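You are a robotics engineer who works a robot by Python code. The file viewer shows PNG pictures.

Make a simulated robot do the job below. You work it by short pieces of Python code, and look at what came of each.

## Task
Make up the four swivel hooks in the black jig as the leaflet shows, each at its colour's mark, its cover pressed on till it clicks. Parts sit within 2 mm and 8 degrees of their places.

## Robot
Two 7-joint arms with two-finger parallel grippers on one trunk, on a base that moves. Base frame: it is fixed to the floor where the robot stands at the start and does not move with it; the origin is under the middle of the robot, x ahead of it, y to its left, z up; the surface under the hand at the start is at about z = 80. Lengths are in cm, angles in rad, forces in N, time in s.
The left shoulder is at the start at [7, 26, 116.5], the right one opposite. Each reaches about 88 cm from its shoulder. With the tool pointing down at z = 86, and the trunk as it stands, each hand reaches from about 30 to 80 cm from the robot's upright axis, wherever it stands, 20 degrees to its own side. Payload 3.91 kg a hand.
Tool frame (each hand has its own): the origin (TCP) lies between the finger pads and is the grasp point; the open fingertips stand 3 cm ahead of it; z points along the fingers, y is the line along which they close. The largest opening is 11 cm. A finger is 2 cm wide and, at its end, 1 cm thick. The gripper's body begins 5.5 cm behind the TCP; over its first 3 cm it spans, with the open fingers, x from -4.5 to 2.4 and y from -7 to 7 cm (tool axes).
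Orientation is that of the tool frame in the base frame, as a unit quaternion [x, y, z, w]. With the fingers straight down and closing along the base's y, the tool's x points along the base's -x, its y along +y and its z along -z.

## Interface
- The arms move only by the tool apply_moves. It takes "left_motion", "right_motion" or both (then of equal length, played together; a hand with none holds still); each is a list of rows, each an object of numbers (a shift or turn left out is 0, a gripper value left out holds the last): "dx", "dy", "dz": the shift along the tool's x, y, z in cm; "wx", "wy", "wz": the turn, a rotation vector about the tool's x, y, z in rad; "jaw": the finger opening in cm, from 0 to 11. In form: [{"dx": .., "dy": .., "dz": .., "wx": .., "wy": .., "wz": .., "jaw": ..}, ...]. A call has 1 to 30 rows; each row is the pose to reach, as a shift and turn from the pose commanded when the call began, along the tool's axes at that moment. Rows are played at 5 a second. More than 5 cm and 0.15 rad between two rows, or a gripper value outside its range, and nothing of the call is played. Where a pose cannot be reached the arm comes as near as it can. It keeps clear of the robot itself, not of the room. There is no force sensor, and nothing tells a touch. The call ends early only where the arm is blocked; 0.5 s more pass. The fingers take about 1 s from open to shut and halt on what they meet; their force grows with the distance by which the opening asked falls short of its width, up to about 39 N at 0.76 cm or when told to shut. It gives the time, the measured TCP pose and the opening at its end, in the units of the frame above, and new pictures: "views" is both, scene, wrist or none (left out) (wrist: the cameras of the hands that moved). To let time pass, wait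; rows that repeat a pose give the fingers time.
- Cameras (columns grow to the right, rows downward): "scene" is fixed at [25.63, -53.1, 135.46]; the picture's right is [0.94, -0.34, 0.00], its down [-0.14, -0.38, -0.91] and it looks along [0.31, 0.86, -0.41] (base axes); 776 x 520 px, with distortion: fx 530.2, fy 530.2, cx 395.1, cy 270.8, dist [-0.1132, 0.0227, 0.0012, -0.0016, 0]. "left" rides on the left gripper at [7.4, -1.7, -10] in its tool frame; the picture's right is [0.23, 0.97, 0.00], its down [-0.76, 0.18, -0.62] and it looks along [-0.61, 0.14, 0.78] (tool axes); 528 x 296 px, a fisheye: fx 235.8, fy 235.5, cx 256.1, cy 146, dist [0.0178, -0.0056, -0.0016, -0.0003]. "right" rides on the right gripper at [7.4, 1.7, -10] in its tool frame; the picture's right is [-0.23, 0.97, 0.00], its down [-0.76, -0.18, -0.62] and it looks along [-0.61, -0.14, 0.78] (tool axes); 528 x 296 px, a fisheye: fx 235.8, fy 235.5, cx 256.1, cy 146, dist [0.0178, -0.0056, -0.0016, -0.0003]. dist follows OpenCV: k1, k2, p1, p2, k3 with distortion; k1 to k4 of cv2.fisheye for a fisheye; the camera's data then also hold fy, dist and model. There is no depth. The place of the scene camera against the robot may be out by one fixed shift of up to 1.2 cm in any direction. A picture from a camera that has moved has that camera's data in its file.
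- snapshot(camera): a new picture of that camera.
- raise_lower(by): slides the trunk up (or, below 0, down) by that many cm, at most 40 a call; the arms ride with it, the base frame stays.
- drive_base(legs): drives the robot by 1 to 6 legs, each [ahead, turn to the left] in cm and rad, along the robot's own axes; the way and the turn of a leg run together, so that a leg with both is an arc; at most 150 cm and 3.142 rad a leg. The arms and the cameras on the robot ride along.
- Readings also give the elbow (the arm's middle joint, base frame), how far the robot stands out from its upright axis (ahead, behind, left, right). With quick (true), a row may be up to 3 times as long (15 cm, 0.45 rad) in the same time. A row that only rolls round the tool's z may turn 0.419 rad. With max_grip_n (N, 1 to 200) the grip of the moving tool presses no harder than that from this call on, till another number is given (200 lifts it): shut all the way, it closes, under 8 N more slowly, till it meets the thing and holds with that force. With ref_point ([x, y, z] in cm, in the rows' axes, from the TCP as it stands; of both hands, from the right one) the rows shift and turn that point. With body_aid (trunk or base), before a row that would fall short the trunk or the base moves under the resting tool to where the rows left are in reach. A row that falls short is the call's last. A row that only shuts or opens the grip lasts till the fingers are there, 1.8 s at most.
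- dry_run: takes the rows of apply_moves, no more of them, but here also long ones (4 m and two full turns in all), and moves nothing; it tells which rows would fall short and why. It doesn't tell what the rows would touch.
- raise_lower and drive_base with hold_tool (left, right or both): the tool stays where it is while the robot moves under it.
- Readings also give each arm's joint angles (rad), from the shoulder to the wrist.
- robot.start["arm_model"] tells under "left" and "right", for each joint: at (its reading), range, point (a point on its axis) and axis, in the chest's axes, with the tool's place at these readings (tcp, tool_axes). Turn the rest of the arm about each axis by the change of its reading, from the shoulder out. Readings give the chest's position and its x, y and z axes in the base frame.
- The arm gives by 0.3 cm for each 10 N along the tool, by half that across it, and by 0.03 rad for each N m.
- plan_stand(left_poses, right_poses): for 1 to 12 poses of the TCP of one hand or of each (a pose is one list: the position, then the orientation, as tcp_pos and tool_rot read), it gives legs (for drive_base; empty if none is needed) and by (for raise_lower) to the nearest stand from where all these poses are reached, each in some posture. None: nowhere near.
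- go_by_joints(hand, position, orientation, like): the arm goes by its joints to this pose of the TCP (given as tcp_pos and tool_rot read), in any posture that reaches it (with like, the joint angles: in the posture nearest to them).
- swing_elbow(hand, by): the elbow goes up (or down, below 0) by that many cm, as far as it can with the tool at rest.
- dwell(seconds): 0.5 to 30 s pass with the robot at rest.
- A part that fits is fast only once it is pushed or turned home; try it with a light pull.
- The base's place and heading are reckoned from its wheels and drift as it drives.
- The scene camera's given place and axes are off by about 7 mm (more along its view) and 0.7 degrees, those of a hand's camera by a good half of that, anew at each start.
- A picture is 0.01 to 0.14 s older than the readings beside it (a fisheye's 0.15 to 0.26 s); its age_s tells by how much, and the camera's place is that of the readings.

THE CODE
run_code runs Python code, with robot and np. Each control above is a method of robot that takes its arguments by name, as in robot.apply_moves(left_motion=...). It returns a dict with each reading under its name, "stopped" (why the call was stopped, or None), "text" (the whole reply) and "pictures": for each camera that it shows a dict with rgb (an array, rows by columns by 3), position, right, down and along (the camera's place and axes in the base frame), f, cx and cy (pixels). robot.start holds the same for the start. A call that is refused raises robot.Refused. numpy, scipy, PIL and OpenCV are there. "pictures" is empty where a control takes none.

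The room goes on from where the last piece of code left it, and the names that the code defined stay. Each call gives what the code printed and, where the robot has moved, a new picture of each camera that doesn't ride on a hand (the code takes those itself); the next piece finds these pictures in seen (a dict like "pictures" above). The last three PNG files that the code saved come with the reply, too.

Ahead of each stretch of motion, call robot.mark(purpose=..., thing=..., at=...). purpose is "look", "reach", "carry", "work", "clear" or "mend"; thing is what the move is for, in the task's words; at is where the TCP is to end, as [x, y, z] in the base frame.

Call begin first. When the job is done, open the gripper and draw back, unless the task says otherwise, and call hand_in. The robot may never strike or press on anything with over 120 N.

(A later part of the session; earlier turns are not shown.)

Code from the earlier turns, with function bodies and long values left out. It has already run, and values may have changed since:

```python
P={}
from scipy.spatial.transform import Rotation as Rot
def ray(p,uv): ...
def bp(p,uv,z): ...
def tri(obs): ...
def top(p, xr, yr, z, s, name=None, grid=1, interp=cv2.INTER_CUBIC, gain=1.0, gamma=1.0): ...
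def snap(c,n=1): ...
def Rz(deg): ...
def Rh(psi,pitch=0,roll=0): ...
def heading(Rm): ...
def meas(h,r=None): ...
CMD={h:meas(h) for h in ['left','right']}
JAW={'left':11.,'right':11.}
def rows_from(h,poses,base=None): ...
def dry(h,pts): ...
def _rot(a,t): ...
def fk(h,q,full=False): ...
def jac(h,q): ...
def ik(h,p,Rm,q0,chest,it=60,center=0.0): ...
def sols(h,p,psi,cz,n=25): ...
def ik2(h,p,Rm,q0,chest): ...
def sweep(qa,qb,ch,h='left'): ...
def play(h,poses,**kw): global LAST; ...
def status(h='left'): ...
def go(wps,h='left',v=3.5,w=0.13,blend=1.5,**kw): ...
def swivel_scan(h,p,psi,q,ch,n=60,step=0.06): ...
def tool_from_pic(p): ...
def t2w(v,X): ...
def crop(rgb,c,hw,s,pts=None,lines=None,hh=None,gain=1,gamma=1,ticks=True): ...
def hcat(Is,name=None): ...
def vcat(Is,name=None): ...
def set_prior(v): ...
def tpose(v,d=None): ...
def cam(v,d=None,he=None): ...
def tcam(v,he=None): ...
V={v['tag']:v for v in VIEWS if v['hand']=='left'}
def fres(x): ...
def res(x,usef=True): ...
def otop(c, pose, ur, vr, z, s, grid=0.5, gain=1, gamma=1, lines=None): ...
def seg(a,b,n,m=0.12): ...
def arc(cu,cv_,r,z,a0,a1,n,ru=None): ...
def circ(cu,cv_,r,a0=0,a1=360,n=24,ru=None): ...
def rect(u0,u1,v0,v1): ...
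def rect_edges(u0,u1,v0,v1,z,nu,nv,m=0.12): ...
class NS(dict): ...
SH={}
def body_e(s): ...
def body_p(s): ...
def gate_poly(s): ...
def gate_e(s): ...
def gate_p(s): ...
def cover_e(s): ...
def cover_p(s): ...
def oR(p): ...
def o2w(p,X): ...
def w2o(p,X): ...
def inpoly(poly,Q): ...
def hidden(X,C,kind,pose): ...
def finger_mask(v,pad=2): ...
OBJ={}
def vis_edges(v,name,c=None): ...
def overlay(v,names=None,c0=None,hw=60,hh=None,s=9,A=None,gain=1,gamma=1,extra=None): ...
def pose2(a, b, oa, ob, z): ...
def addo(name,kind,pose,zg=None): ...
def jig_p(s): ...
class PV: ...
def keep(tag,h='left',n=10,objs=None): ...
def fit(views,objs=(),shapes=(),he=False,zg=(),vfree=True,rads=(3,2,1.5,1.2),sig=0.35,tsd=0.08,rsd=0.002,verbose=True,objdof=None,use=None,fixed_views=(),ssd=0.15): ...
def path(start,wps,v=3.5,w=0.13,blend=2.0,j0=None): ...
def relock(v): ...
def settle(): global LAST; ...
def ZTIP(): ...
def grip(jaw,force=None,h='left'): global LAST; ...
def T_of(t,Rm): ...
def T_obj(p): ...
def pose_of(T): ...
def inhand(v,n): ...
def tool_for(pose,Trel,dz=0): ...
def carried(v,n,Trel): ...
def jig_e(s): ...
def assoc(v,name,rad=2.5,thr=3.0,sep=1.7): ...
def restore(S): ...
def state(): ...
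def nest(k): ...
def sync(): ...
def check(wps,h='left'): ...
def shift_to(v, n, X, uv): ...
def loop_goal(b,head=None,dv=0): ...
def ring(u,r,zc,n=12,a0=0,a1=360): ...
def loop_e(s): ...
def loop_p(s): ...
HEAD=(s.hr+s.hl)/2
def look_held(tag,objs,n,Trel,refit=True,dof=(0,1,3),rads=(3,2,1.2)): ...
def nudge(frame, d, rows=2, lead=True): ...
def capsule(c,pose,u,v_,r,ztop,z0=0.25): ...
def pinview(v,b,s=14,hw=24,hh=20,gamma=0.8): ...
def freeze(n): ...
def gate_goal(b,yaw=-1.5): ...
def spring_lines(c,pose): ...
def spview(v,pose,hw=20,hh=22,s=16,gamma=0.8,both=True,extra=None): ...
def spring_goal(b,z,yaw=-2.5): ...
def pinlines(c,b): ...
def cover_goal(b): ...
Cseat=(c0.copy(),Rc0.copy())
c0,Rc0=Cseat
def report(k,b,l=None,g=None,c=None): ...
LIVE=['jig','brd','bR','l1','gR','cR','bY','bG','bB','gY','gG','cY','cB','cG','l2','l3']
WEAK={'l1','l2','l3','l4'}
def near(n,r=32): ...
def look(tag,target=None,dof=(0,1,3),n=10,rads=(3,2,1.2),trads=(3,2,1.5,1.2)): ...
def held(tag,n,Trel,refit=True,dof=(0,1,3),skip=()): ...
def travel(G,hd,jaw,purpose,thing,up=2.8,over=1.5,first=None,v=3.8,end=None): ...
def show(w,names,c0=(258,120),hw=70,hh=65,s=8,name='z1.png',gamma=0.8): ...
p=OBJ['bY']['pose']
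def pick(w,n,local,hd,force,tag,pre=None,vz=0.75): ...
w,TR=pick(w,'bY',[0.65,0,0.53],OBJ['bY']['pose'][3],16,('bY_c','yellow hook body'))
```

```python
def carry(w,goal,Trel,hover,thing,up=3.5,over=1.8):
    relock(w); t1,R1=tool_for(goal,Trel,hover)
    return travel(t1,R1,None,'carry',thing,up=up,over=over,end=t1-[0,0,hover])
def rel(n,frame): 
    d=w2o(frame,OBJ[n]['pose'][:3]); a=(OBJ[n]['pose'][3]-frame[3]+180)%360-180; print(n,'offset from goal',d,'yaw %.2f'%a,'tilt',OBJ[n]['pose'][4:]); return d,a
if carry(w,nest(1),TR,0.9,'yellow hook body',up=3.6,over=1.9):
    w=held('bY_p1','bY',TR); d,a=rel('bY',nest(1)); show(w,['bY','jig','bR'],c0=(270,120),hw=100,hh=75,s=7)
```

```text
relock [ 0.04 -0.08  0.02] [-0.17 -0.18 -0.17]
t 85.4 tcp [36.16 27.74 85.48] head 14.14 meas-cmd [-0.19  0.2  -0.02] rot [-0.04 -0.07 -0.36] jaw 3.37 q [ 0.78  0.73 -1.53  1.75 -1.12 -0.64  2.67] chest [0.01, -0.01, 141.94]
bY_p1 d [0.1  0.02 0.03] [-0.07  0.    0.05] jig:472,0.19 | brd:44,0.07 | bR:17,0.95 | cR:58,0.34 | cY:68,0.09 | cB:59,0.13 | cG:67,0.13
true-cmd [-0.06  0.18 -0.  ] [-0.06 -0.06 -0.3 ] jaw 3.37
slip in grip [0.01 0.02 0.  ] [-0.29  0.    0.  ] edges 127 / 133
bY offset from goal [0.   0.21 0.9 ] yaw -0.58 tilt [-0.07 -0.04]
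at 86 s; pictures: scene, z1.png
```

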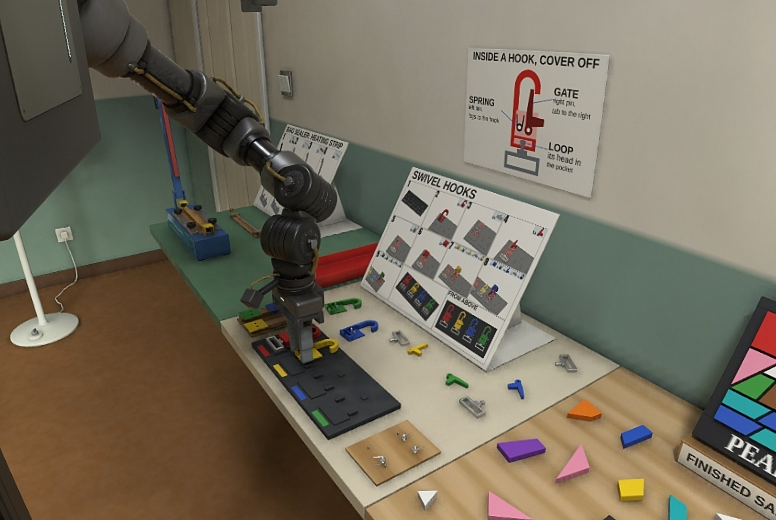

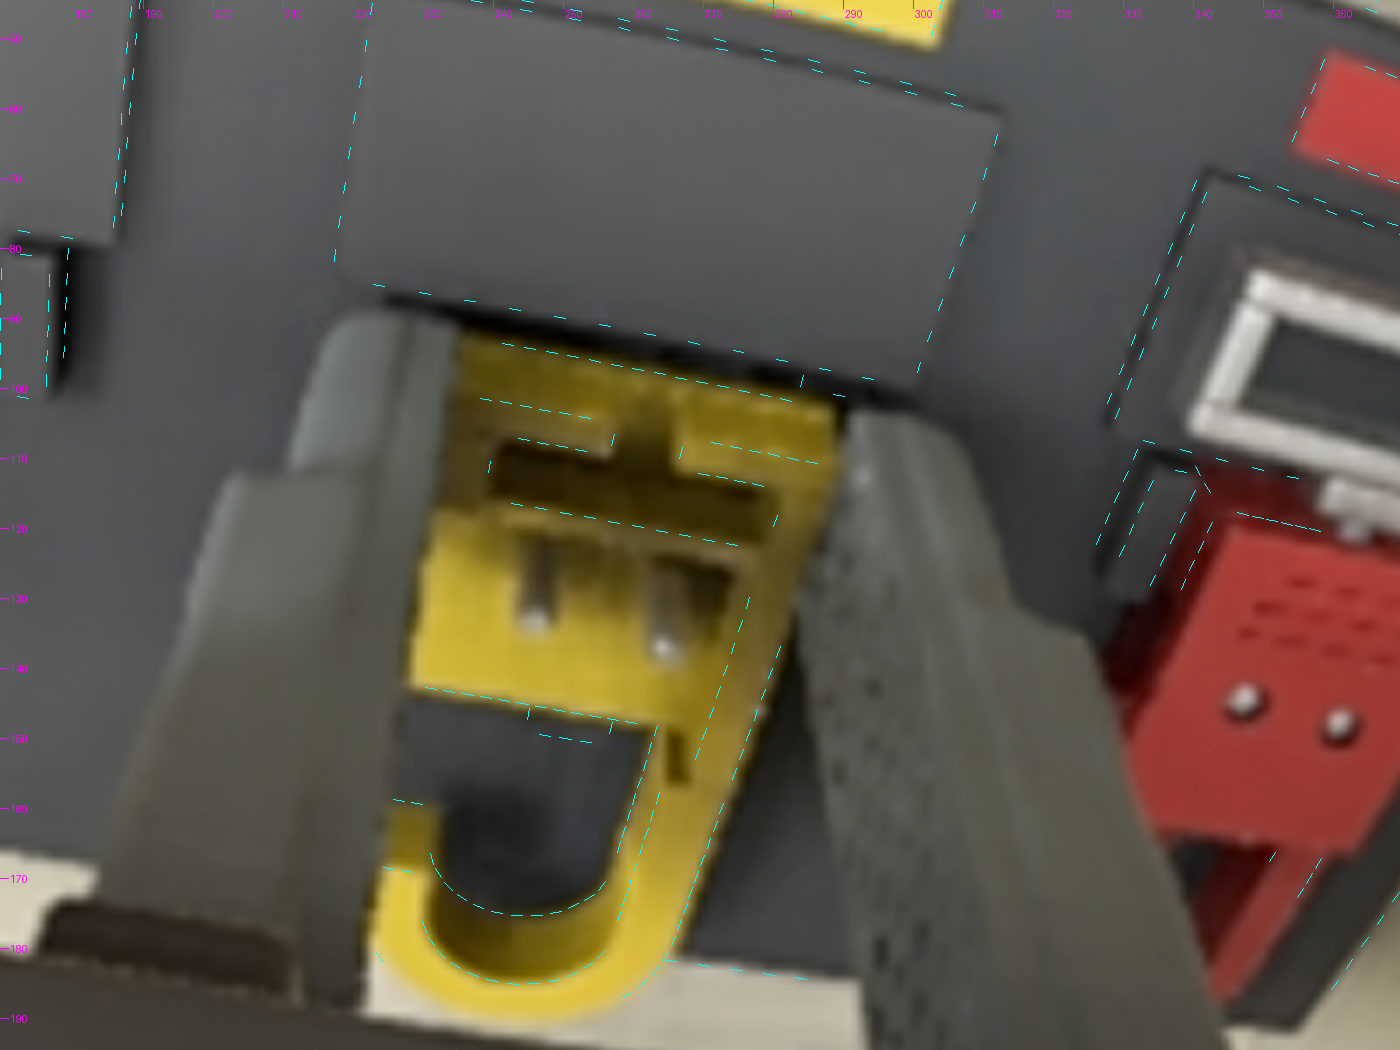

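```python
def insert(n,frame,d,a,zend,rows=4,ref=None,k=1.0):
    # take out the measured offset (d, a) of the held part, sideways first, and lower it to zend above its goal
    c0,Rc0=CMD['left']; D=Rz(frame[3])@np.array([-d[0]*k,-d[1]*k,zend-d[2]]); piv=OBJ[n]['pose'][:3] if ref is None else ref; ps=[]
    for i in range(1,rows+1):
        f=[0.12,0.4,0.75,1.0][i-1] if rows==4 else (i/rows)**1.3; Q=Rz(-a*k)
        ps.append((piv+Q@(c0-piv)+[D[0],D[1],D[2]*f],Q@Rc0,None))
    play('left',ps); status(); settle()
insert('bY',nest(1),d-[0.02,0,0],a,0.06)
w=held('bY_p2','bY',TR); d,a=rel('bY',nest(1)); show(w,['bY','jig'],c0=(260,130),hw=70,hh=65,s=8)
```

```text
t 87.1 tcp [36.35 27.48 84.92] head 14.71 meas-cmd [-0.07  0.13  0.26] rot [ 0.1  -0.28 -0.37] jaw 3.37 q [ 0.77  0.72 -1.53  1.72 -1.11 -0.65  2.66] chest [-0.05, -0.17, 142.01]
bY_p2 d [ 0.01  0.07 -0.01] [-0.08  0.06  0.05] jig:465,0.21 | brd:39,0.08 | bR:17,0.80 | cR:58,0.35 | cY:68,0.11 | cB:62,0.20 | cG:68,0.18
true-cmd [-0.11  0.14  0.23] [ 0.04 -0.09 -0.22] jaw 3.37
slip in grip [ 0.    0.02 -0.  ] [-0.25  0.    0.  ] edges 127 / 134
bY offset from goal [-0.05 -0.02  0.29] yaw 0.12 tilt [ 0.01 -0.09]
at 88 s; pictures: scene, z1.png
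```

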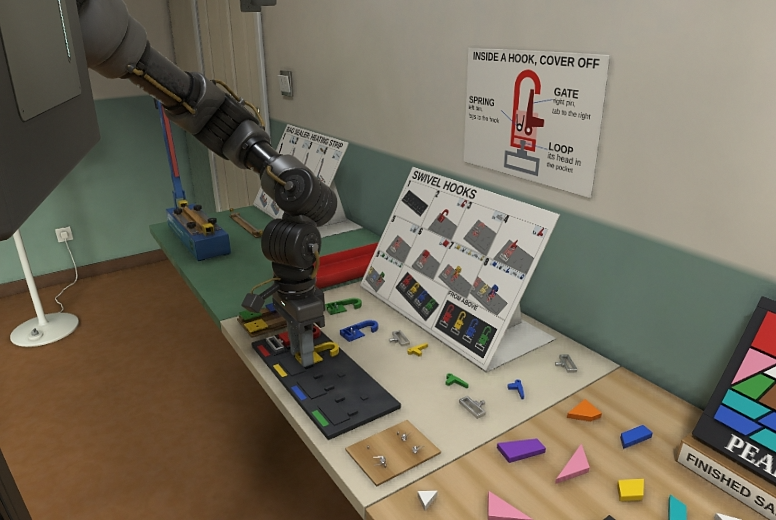

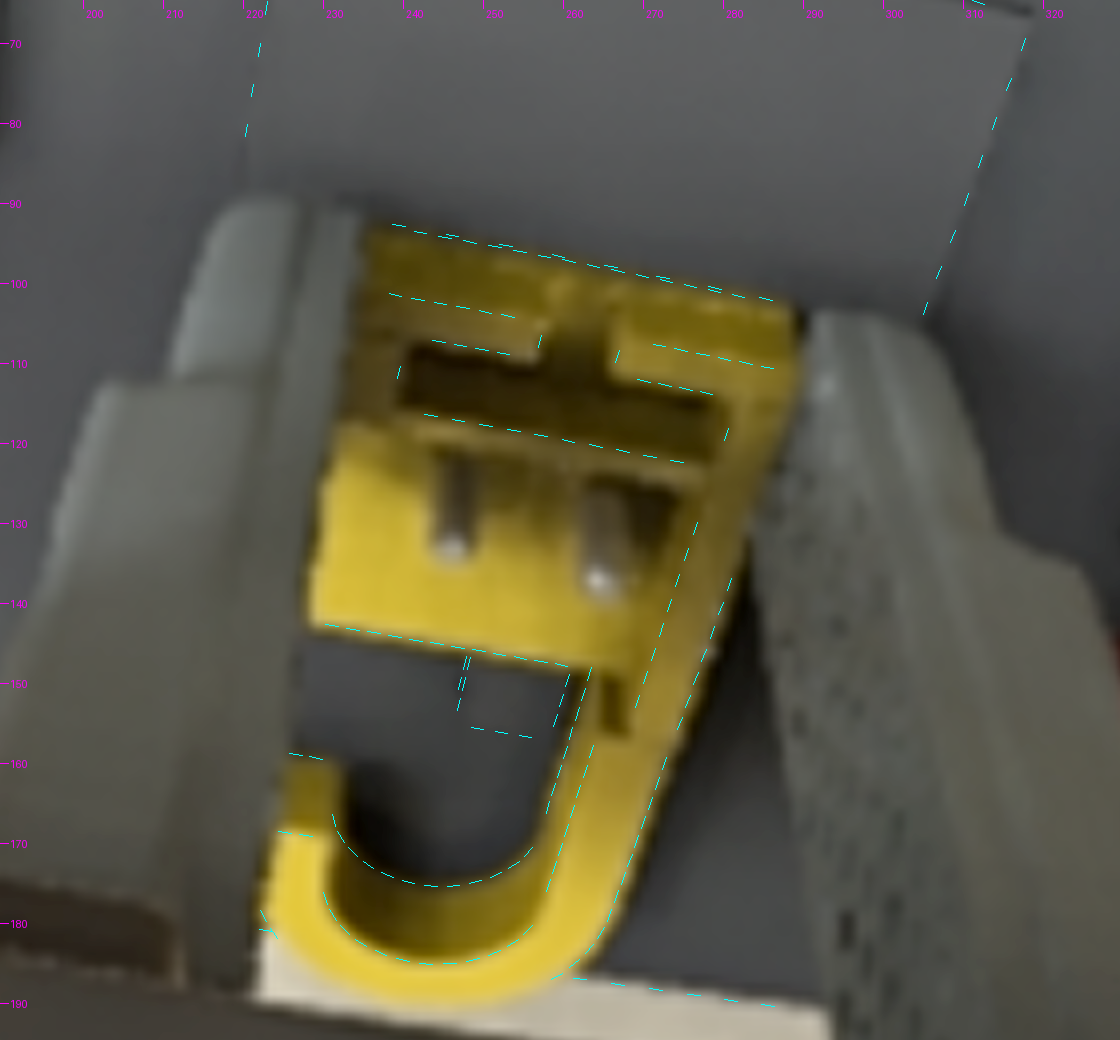

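```python
def nest(k):
    pj=OBJ['jig']['pose']; s=SH['jig']; return np.array([*o2w(pj,[0.005,-k*s.pit,0]),pj[3],0,0])
c0,Rc0=CMD['left']; F=Rz(nest(1)[3])
robot.mark(purpose='mend',thing='yellow hook body',at=(c0+F@[0.08,0,0]).tolist())
play('left',[(c0+F@[0.04,0,0.25],Rc0,None),(c0+F@[0.08,0,0.25],Rc0,None),(c0+F@[0.08,0,0.1],Rc0,None),(c0+F@[0.08,0,0.0],Rc0,None)]); status(); settle()
w=held('bY_p3','bY',TR); d,a=rel('bY',nest(1)); show(w,['bY','jig'],c0=(260,130),hw=70,hh=65,s=8)
```

```text
t 88.5 tcp [36.39 27.48 84.9 ] head 14.82 meas-cmd [-0.11  0.1   0.24] rot [ 0.03  0.29 -0.26] jaw 3.36 q [ 0.77  0.72 -1.52  1.72 -1.11 -0.64  2.66] chest [-0.09, -0.18, 142.0]
bY_p3 d [-0.    0.06  0.06] [-0.06 -0.02 -0.05] jig:453,0.20 | brd:36,0.08 | bR:20,1.04 | cR:63,0.34 | cY:68,0.09 | cB:64,0.20 | cG:68,0.12
true-cmd [-0.13  0.13  0.19] [ 0.01  0.19 -0.26] jaw 3.34
slip in grip [-0.    0.02 -0.  ] [-0.93  0.    0.  ] edges 101 / 132
bY offset from goal [-0.04 -0.02  0.25] yaw -0.61 tilt [0.06 0.18]
at 89 s; pictures: scene, z1.png
```

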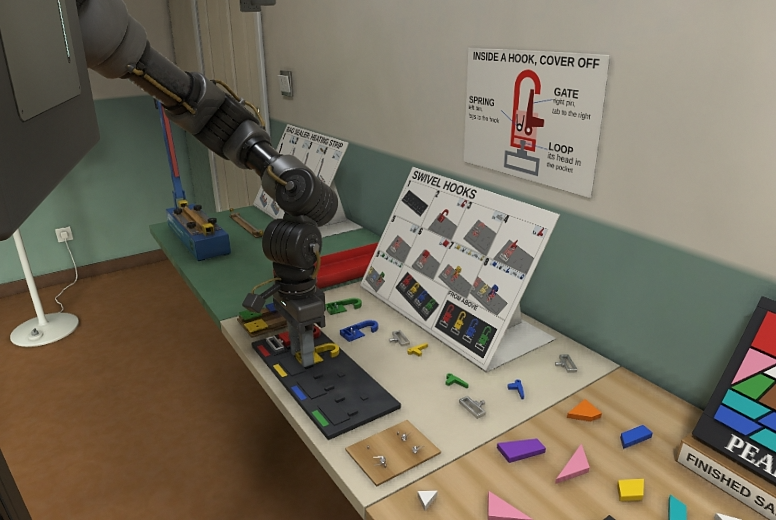

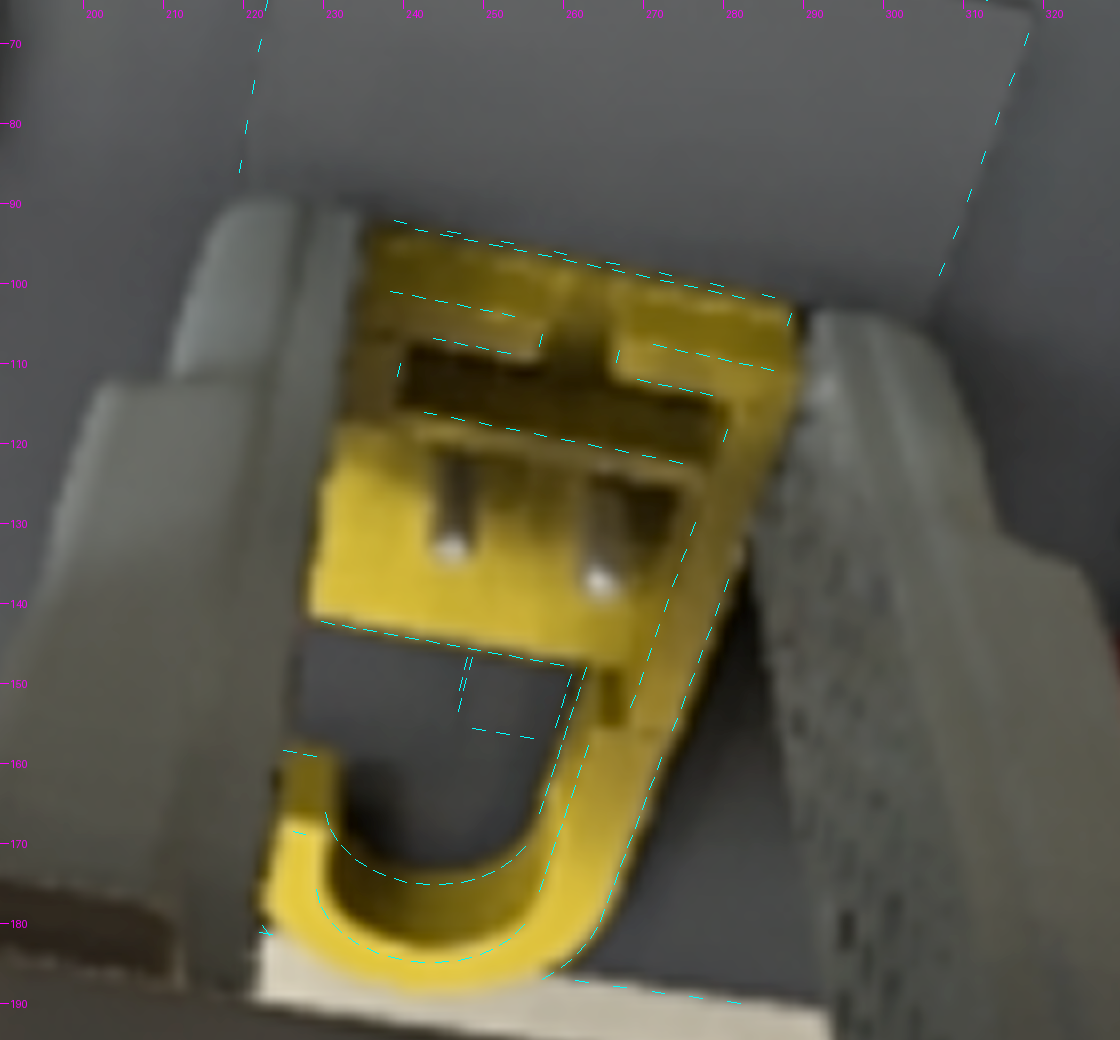

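```python
c0,Rc0=CMD['left']; R1=Rz(0.3)@Rc0
robot.mark(purpose='mend',thing='yellow hook body',at=(c0+F@[0.12,0,0]).tolist())
play('left',[(c0+F@[0.04,0,0.15],R1,None),(c0+F@[0.10,0,0.15],R1,None),(c0+F@[0.12,0,0.1],R1,None),(c0+F@[0.12,0,0.0],R1,None)]); status(); settle()
w=held('bY_p4','bY',TR,dof=(0,1,3,5)); d,a=rel('bY',nest(1)); show(w,['bY','jig'],c0=(260,130),hw=70,hh=65,s=8)
```

```text
t 90.2 tcp [36.44 27.51 84.62] head 15.29 meas-cmd [-0.18  0.1  -0.04] rot [ 0.27  0.21 -0.09] jaw 3.34 q [ 0.77  0.71 -1.52  1.7  -1.11 -0.64  2.66] chest [-0.04, -0.14, 142.0]
bY_p4 d [ 0.03  0.01 -0.  ] [-0.13 -0.03 -0.09] jig:432,0.19 | brd:31,0.06 | bR:19,0.98 | cR:61,0.31 | cY:68,0.12 | cB:64,0.17 | cG:67,0.15
true-cmd [-0.15  0.12 -0.04] [ 0.12  0.31 -0.18] jaw 3.34
slip in grip [-0.01  0.03 -0.  ] [-0.83  0.   -0.41] edges 130 / 133
bY offset from goal [ 0.04 -0.01  0.02] yaw -0.13 tilt [ 0.2  -0.15]
at 91 s; pictures: scene, z1.png
```

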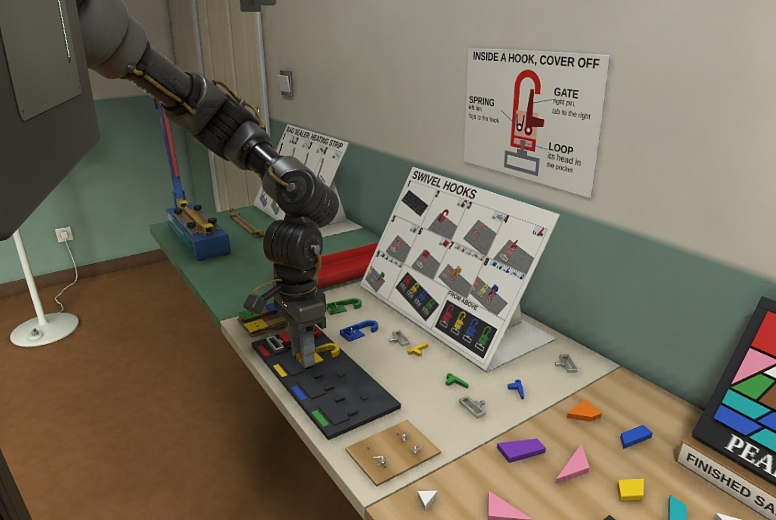

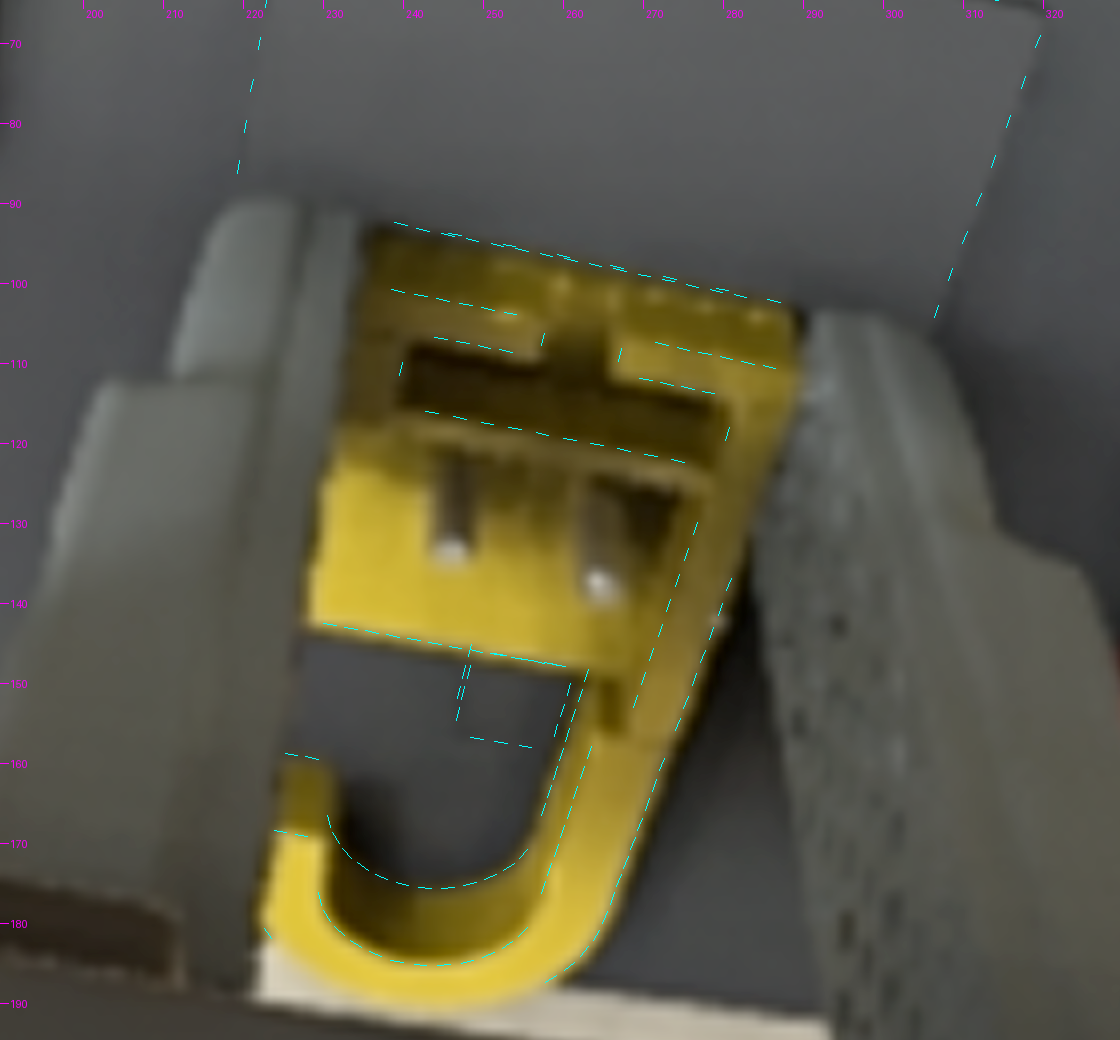

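```python
def release(jaw,thing,shift=(0,0,0)):
    c0,Rc0=CMD['left']; c1=c0+np.array(shift)
    robot.mark(purpose='clear',thing=thing,at=c1.tolist())
    if np.any(shift): play('left',[(c1,Rc0,None),(c1,Rc0,jaw)]); status()
    else: grip(jaw)
    settle()
release(5.6,'yellow hook body',shift=F@[-0.05,0,0.03])
OBJ['bY']['pose'][4:]=0; OBJ['bY']['zg']='nest'; sync()
w=look('bY_r','bY'); report(1,'bY'); show(w,['bY'],c0=(255,135),hw=65,hh=62)
sc=dict(P['scene'])
for a,b in [((268.5,180.3),(412.6,167)),((263.7,78.7),(360.5,286))]:
    print(tri([(cam(V['in1']),a),(sc,b)]))
```

```text
t 91.7 tcp [36.53 27.35 84.49] head 15.17 meas-cmd [-0.04 -0.04 -0.2 ] rot [ 0.09 -0.16 -0.2 ] jaw 5.57 q [ 0.77  0.71 -1.52  1.71 -1.1  -0.64  2.65] chest [0.1, -0.05, 141.9]
bY_r d [ 0.03  0.03 -0.  ] [-0.14 -0.05 -0.01] jig:431,0.20 | brd:33,0.05 | bR:15,1.07 | cR:43,0.29 | cY:68,0.09 | cB:64,0.20 | cG:68,0.09
true-cmd [-0.02  0.11 -0.07] [-0.04 -0.19 -0.19] jaw 5.57
bY [35.81 27.35 81.16 15.28  0.    0.  ] moved [-0.01 -0.02  0.  ] 0.13 edges 162 / 165
body in nest [ 0.02 -0.03  0.  ] 0.0
(array([ 70.05,  59.7 , 107.34]), [array([-0.77,  2.81]), array([-2.16,  2.19])])
(array([55.54, 55.58, 81.3 ]), [array([-0.61,  1.96]), array([-2.34,  1.1 ])])
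at 92 s; pictures: scene, z1.png
```

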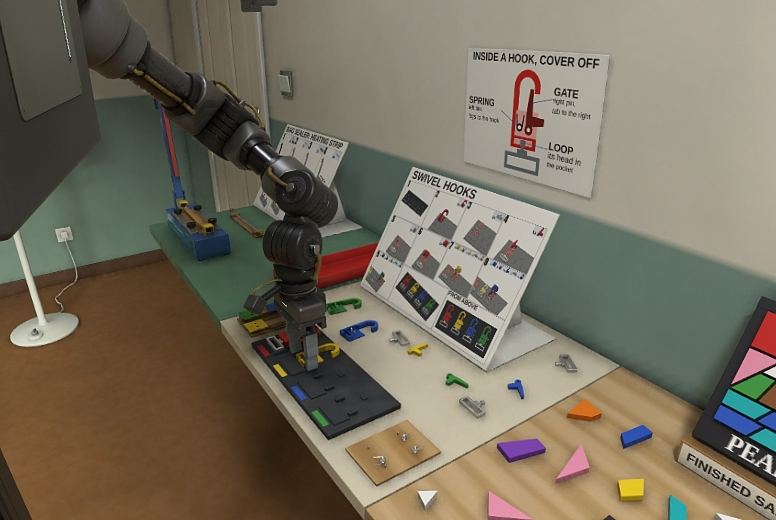

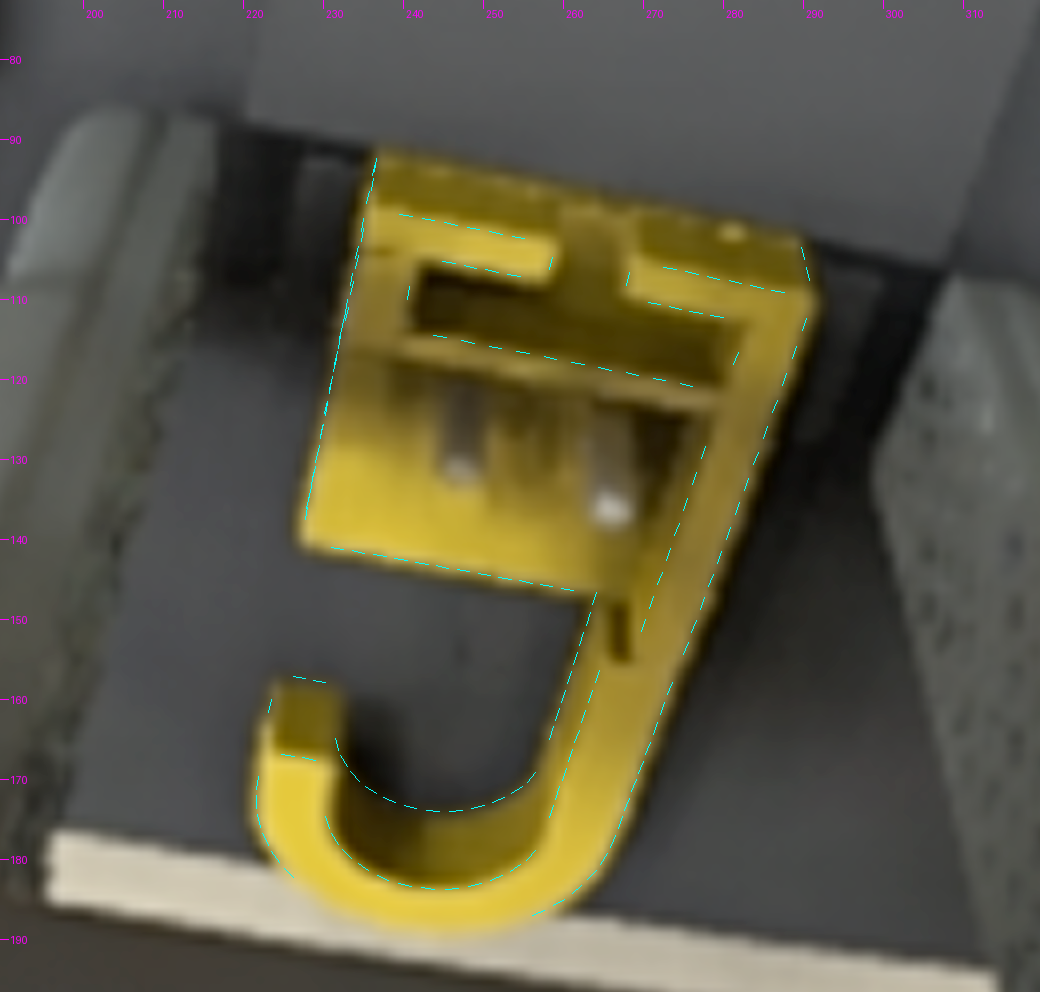

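```python
def nest(k):
    pj=OBJ['jig']['pose']; s=SH['jig']; return np.array([*o2w(pj,[0.025,-k*s.pit,0]),pj[3],0,0])
def relock(v,k=0.6):
    t,Rm=tpose(v); c,Rc=CMD['left']; rv=Rot.from_matrix(Rm@Rc.T).as_rotvec()
    CMD['left']=(c+k*(t-c),Rot.from_rotvec(k*rv).as_matrix()@Rc)
relock(w,0.5); p=OBJ['l3']['pose']
if travel(o2w(p,[0,0,ZTIP()+1.6]),p[3]-180,None,'reach','loop for the yellow hook',up=2.2,over=2.0):
    w=look('l3_h','l3'); show(w,['l3','gY'],c0=(240,105),hw=90,hh=55)
```

```text
t 94.9 tcp [56.05 30.52 84.57] head 2.98 meas-cmd [ 0.08 -0.01 -0.17] rot [ 0.12 -0.11  0.04] jaw 5.57 q [ 1.02  0.41 -1.58  0.83 -1.05 -0.21  1.98] chest [0.03, 0.06, 142.03]
l3_h d [ 0.05 -0.05  0.03] [-0.    0.07 -0.01] bG:146,0.18 | bB:111,0.24 | gY:42,0.34 | gG:85,0.33
true-cmd [ 0.14 -0.14 -0.12] [0.11 0.02 0.06] jaw 5.57
l3 [ 55.96  30.55  80.25 182.89   0.     0.  ] moved [ 0.01 -0.02  0.  ] -0.05 edges 133 / 140
at 95 s; pictures: scene, z1.png
```

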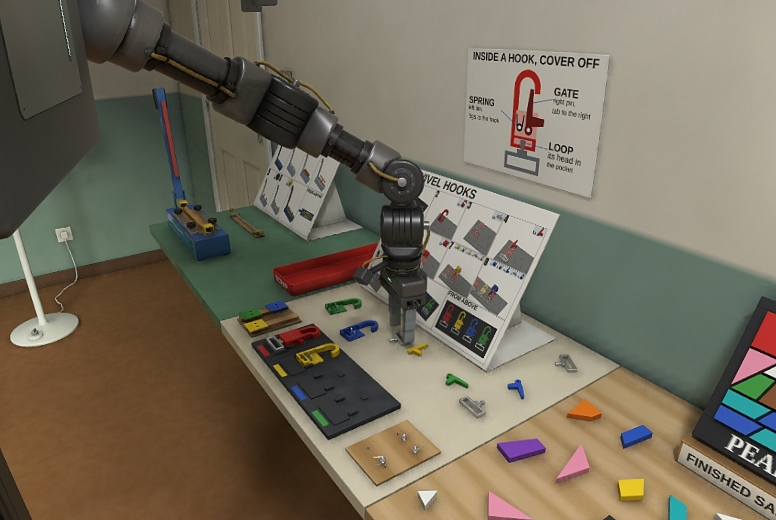

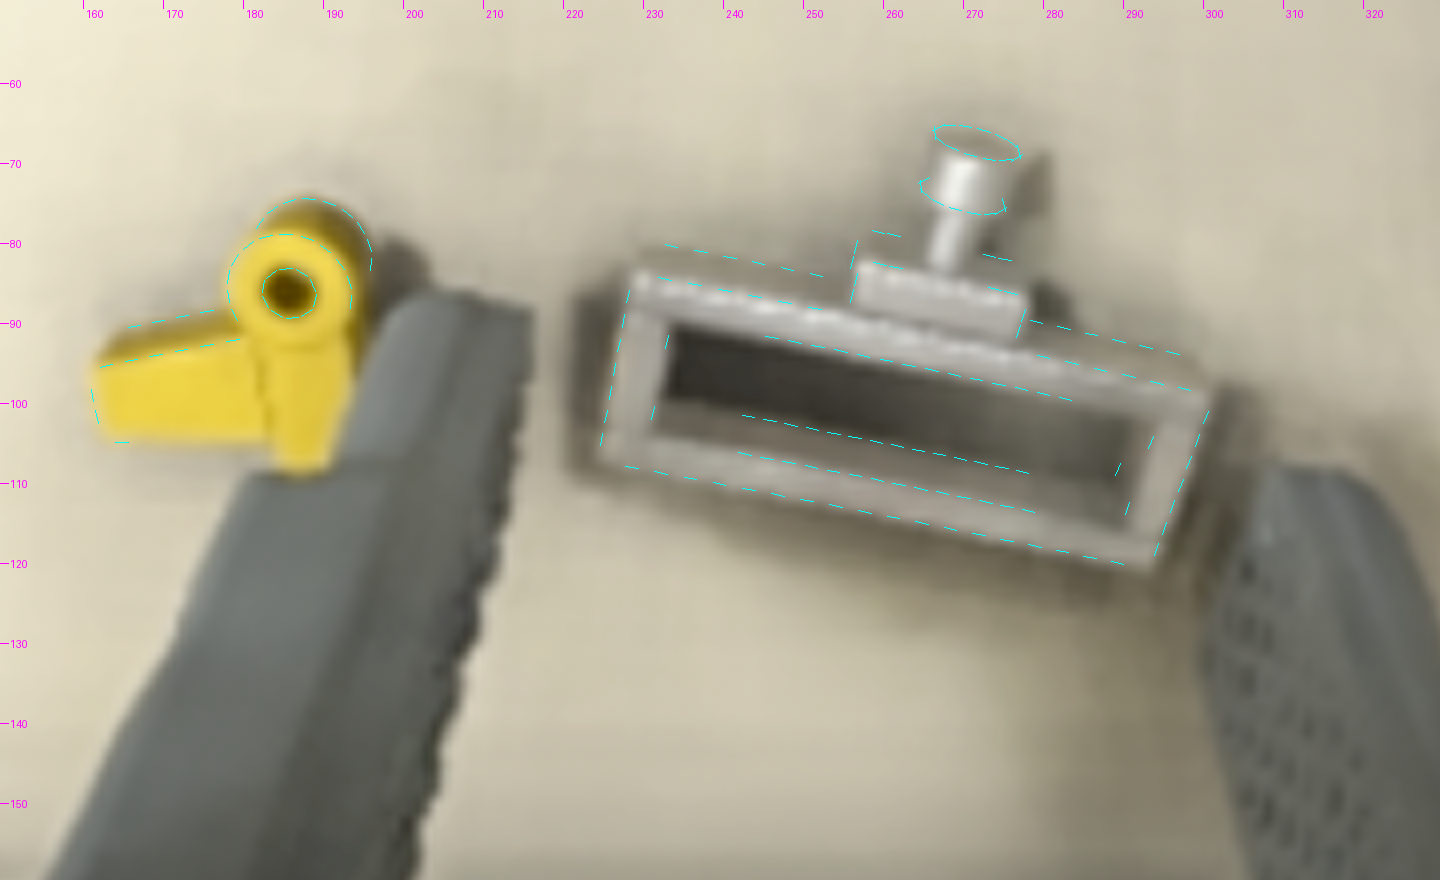

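```python
def relock(v,k=1.0):
    t,Rm=tpose(v); c,Rc=CMD['left']; rv=Rot.from_matrix(Rm@Rc.T).as_rotvec()
    CMD['left']=(c+k*(t-c),Rot.from_rotvec(k*0.6*rv).as_matrix()@Rc)
w,TL=pick(w,'l3',[0,0,0.15],OBJ['l3']['pose'][3]-180,14,('l3_c','loop for the yellow hook'))
show(w,['l3','gY'],c0=(240,105),hw=90,hh=55)
t1,R1=tool_for(loop_goal('bY'),TL,1.15); print(t1,heading(R1))
c0,Rc0=CMD['left']
print(dry('left',[(c0+[0,0,3.5],Rc0),((c0+t1)/2+[0,0,2.8],-81),(t1+[0,0,1.2],R1),(t1-[0,0,1.15],R1)]))
```

```text
t 97.6 tcp [55.87 30.63 83.36] head 2.86 meas-cmd [-0.09  0.08  0.07] rot [-0.11 -0.   -0.02] jaw 4.79 q [ 1.    0.4  -1.58  0.78 -1.02 -0.2   1.95] chest [0.02, 0.07, 142.03]
l3_c d [0.02 0.   0.06] [ 0.09  0.08 -0.  ] bG:133,0.21 | bB:122,0.23 | gY:42,0.38 | gG:83,0.24
true-cmd [-0.11  0.07  0.1 ] [0.04 0.11 0.02] jaw 4.79
l3 [ 56.01  30.63  80.25 182.76   0.     0.  ] moved [-0.05 -0.09  0.  ] -0.13 edges 120 / 127
tcp in part [0.16 0.01 3.14] heading diff -179.86
[34.49 27.   85.7 ] -164.5728784957953
every row is in reach
at 98 s; pictures: scene, z1.png
```

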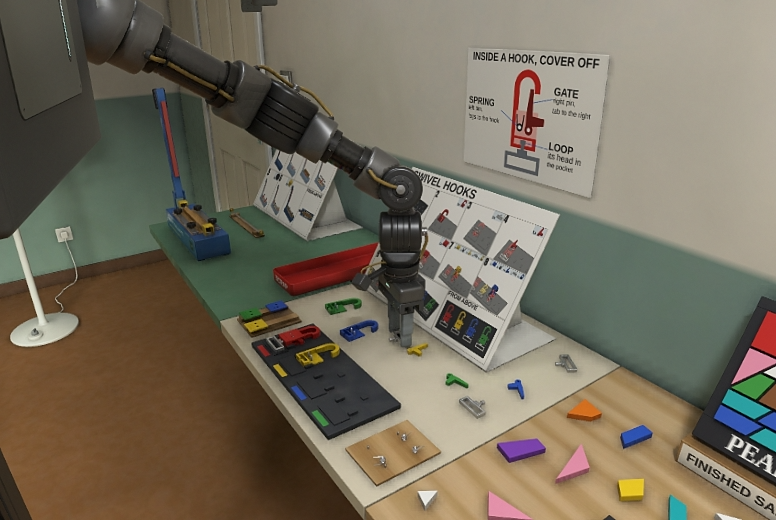

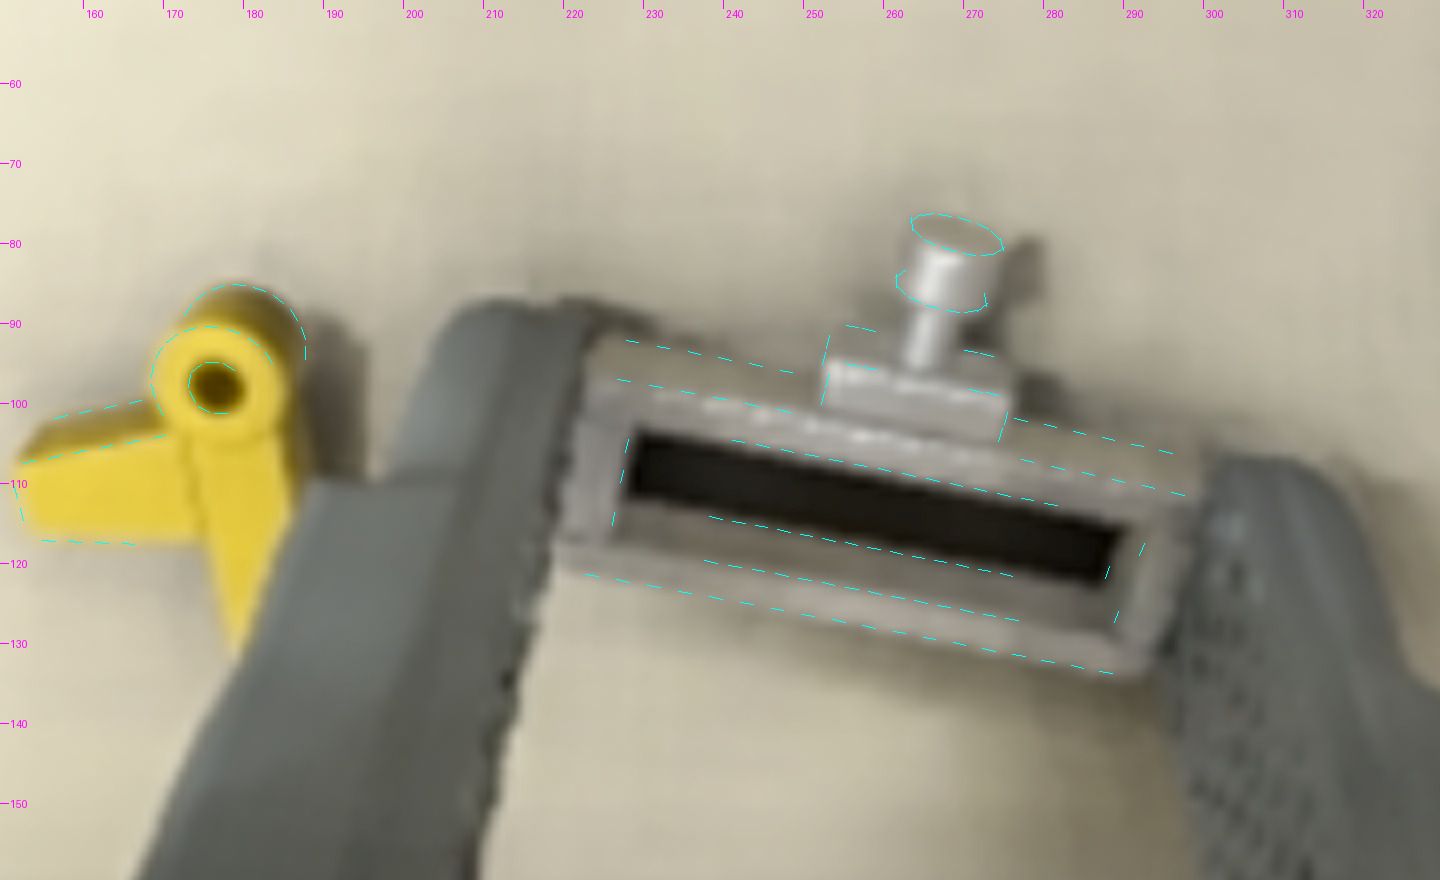

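```python
relock(w,0.4); c0,Rc0=CMD['left']; h0=heading(Rc0); h1=heading(R1)
wps=[(c0+[0,0,1.2],Rc0,None,1.2),(c0+[-1,0,3.6],h0-12,None,1.8),(t1+[0,0,1.5],h1+8,None,3.5),(t1,R1,None,1.0)]
print(len(path(CMD['left'],wps,w=0.143,blend=1.5,j0=0)))
robot.mark(purpose='carry',thing='loop into the yellow hook',at=(t1-[0,0,1.15]).tolist())
go(wps,w=0.143); settle()
w=held('l3_p1','l3',TL); d,a=rel('l3',loop_goal('bY'))
def headpos(l,b): s=SH['loop']; X=w2o(OBJ[b]['pose'],o2w(OBJ[l]['pose'],[[s.hr,0,0],[s.hl,0,0]])); print('head from/to',X[0],X[1]); return X.mean(0)
headpos('l3','bY')
overlay(w,c0=(250,95),hw=230,hh=95,s=4,gamma=0.8).save('z2.png'); show(w,['l3','bY'],c0=(265,80),hw=60,hh=60,s=10)
```

```text
24
t 103.4 tcp [34.25 27.1  85.59] head -164.71 meas-cmd [-0.24  0.1  -0.11] rot [ 0.26  0.04 -0.14] jaw 4.79 q [ 1.12  0.63 -2.15  1.83 -0.81 -0.55 -0.22] chest [0.04, 0.03, 142.14]
l3_p1 d [-0.06  0.   -0.02] [-0.07 -0.2   0.03] jig:391,0.49 | brd:102,0.32 | bR:5,1.06 | gR:13,0.73 | cR:42,0.78 | bY:83,0.25 | cY:68,0.23 | cG:40,0.31
true-cmd [-0.27  0.06 -0.09] [ 0.22 -0.23 -0.04] jaw 4.79
slip in grip [-0. -0.  0.] [0.21 0.   0.  ] edges 114 / 127
l3 offset from goal [-0.23  0.13  1.06] yaw 0.17 tilt [ 0.15 -0.28]
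head from/to [0.19 0.14 1.31] [0.64 0.14 1.31]
at 104 s; pictures: scene, z2.png, z1.png
```

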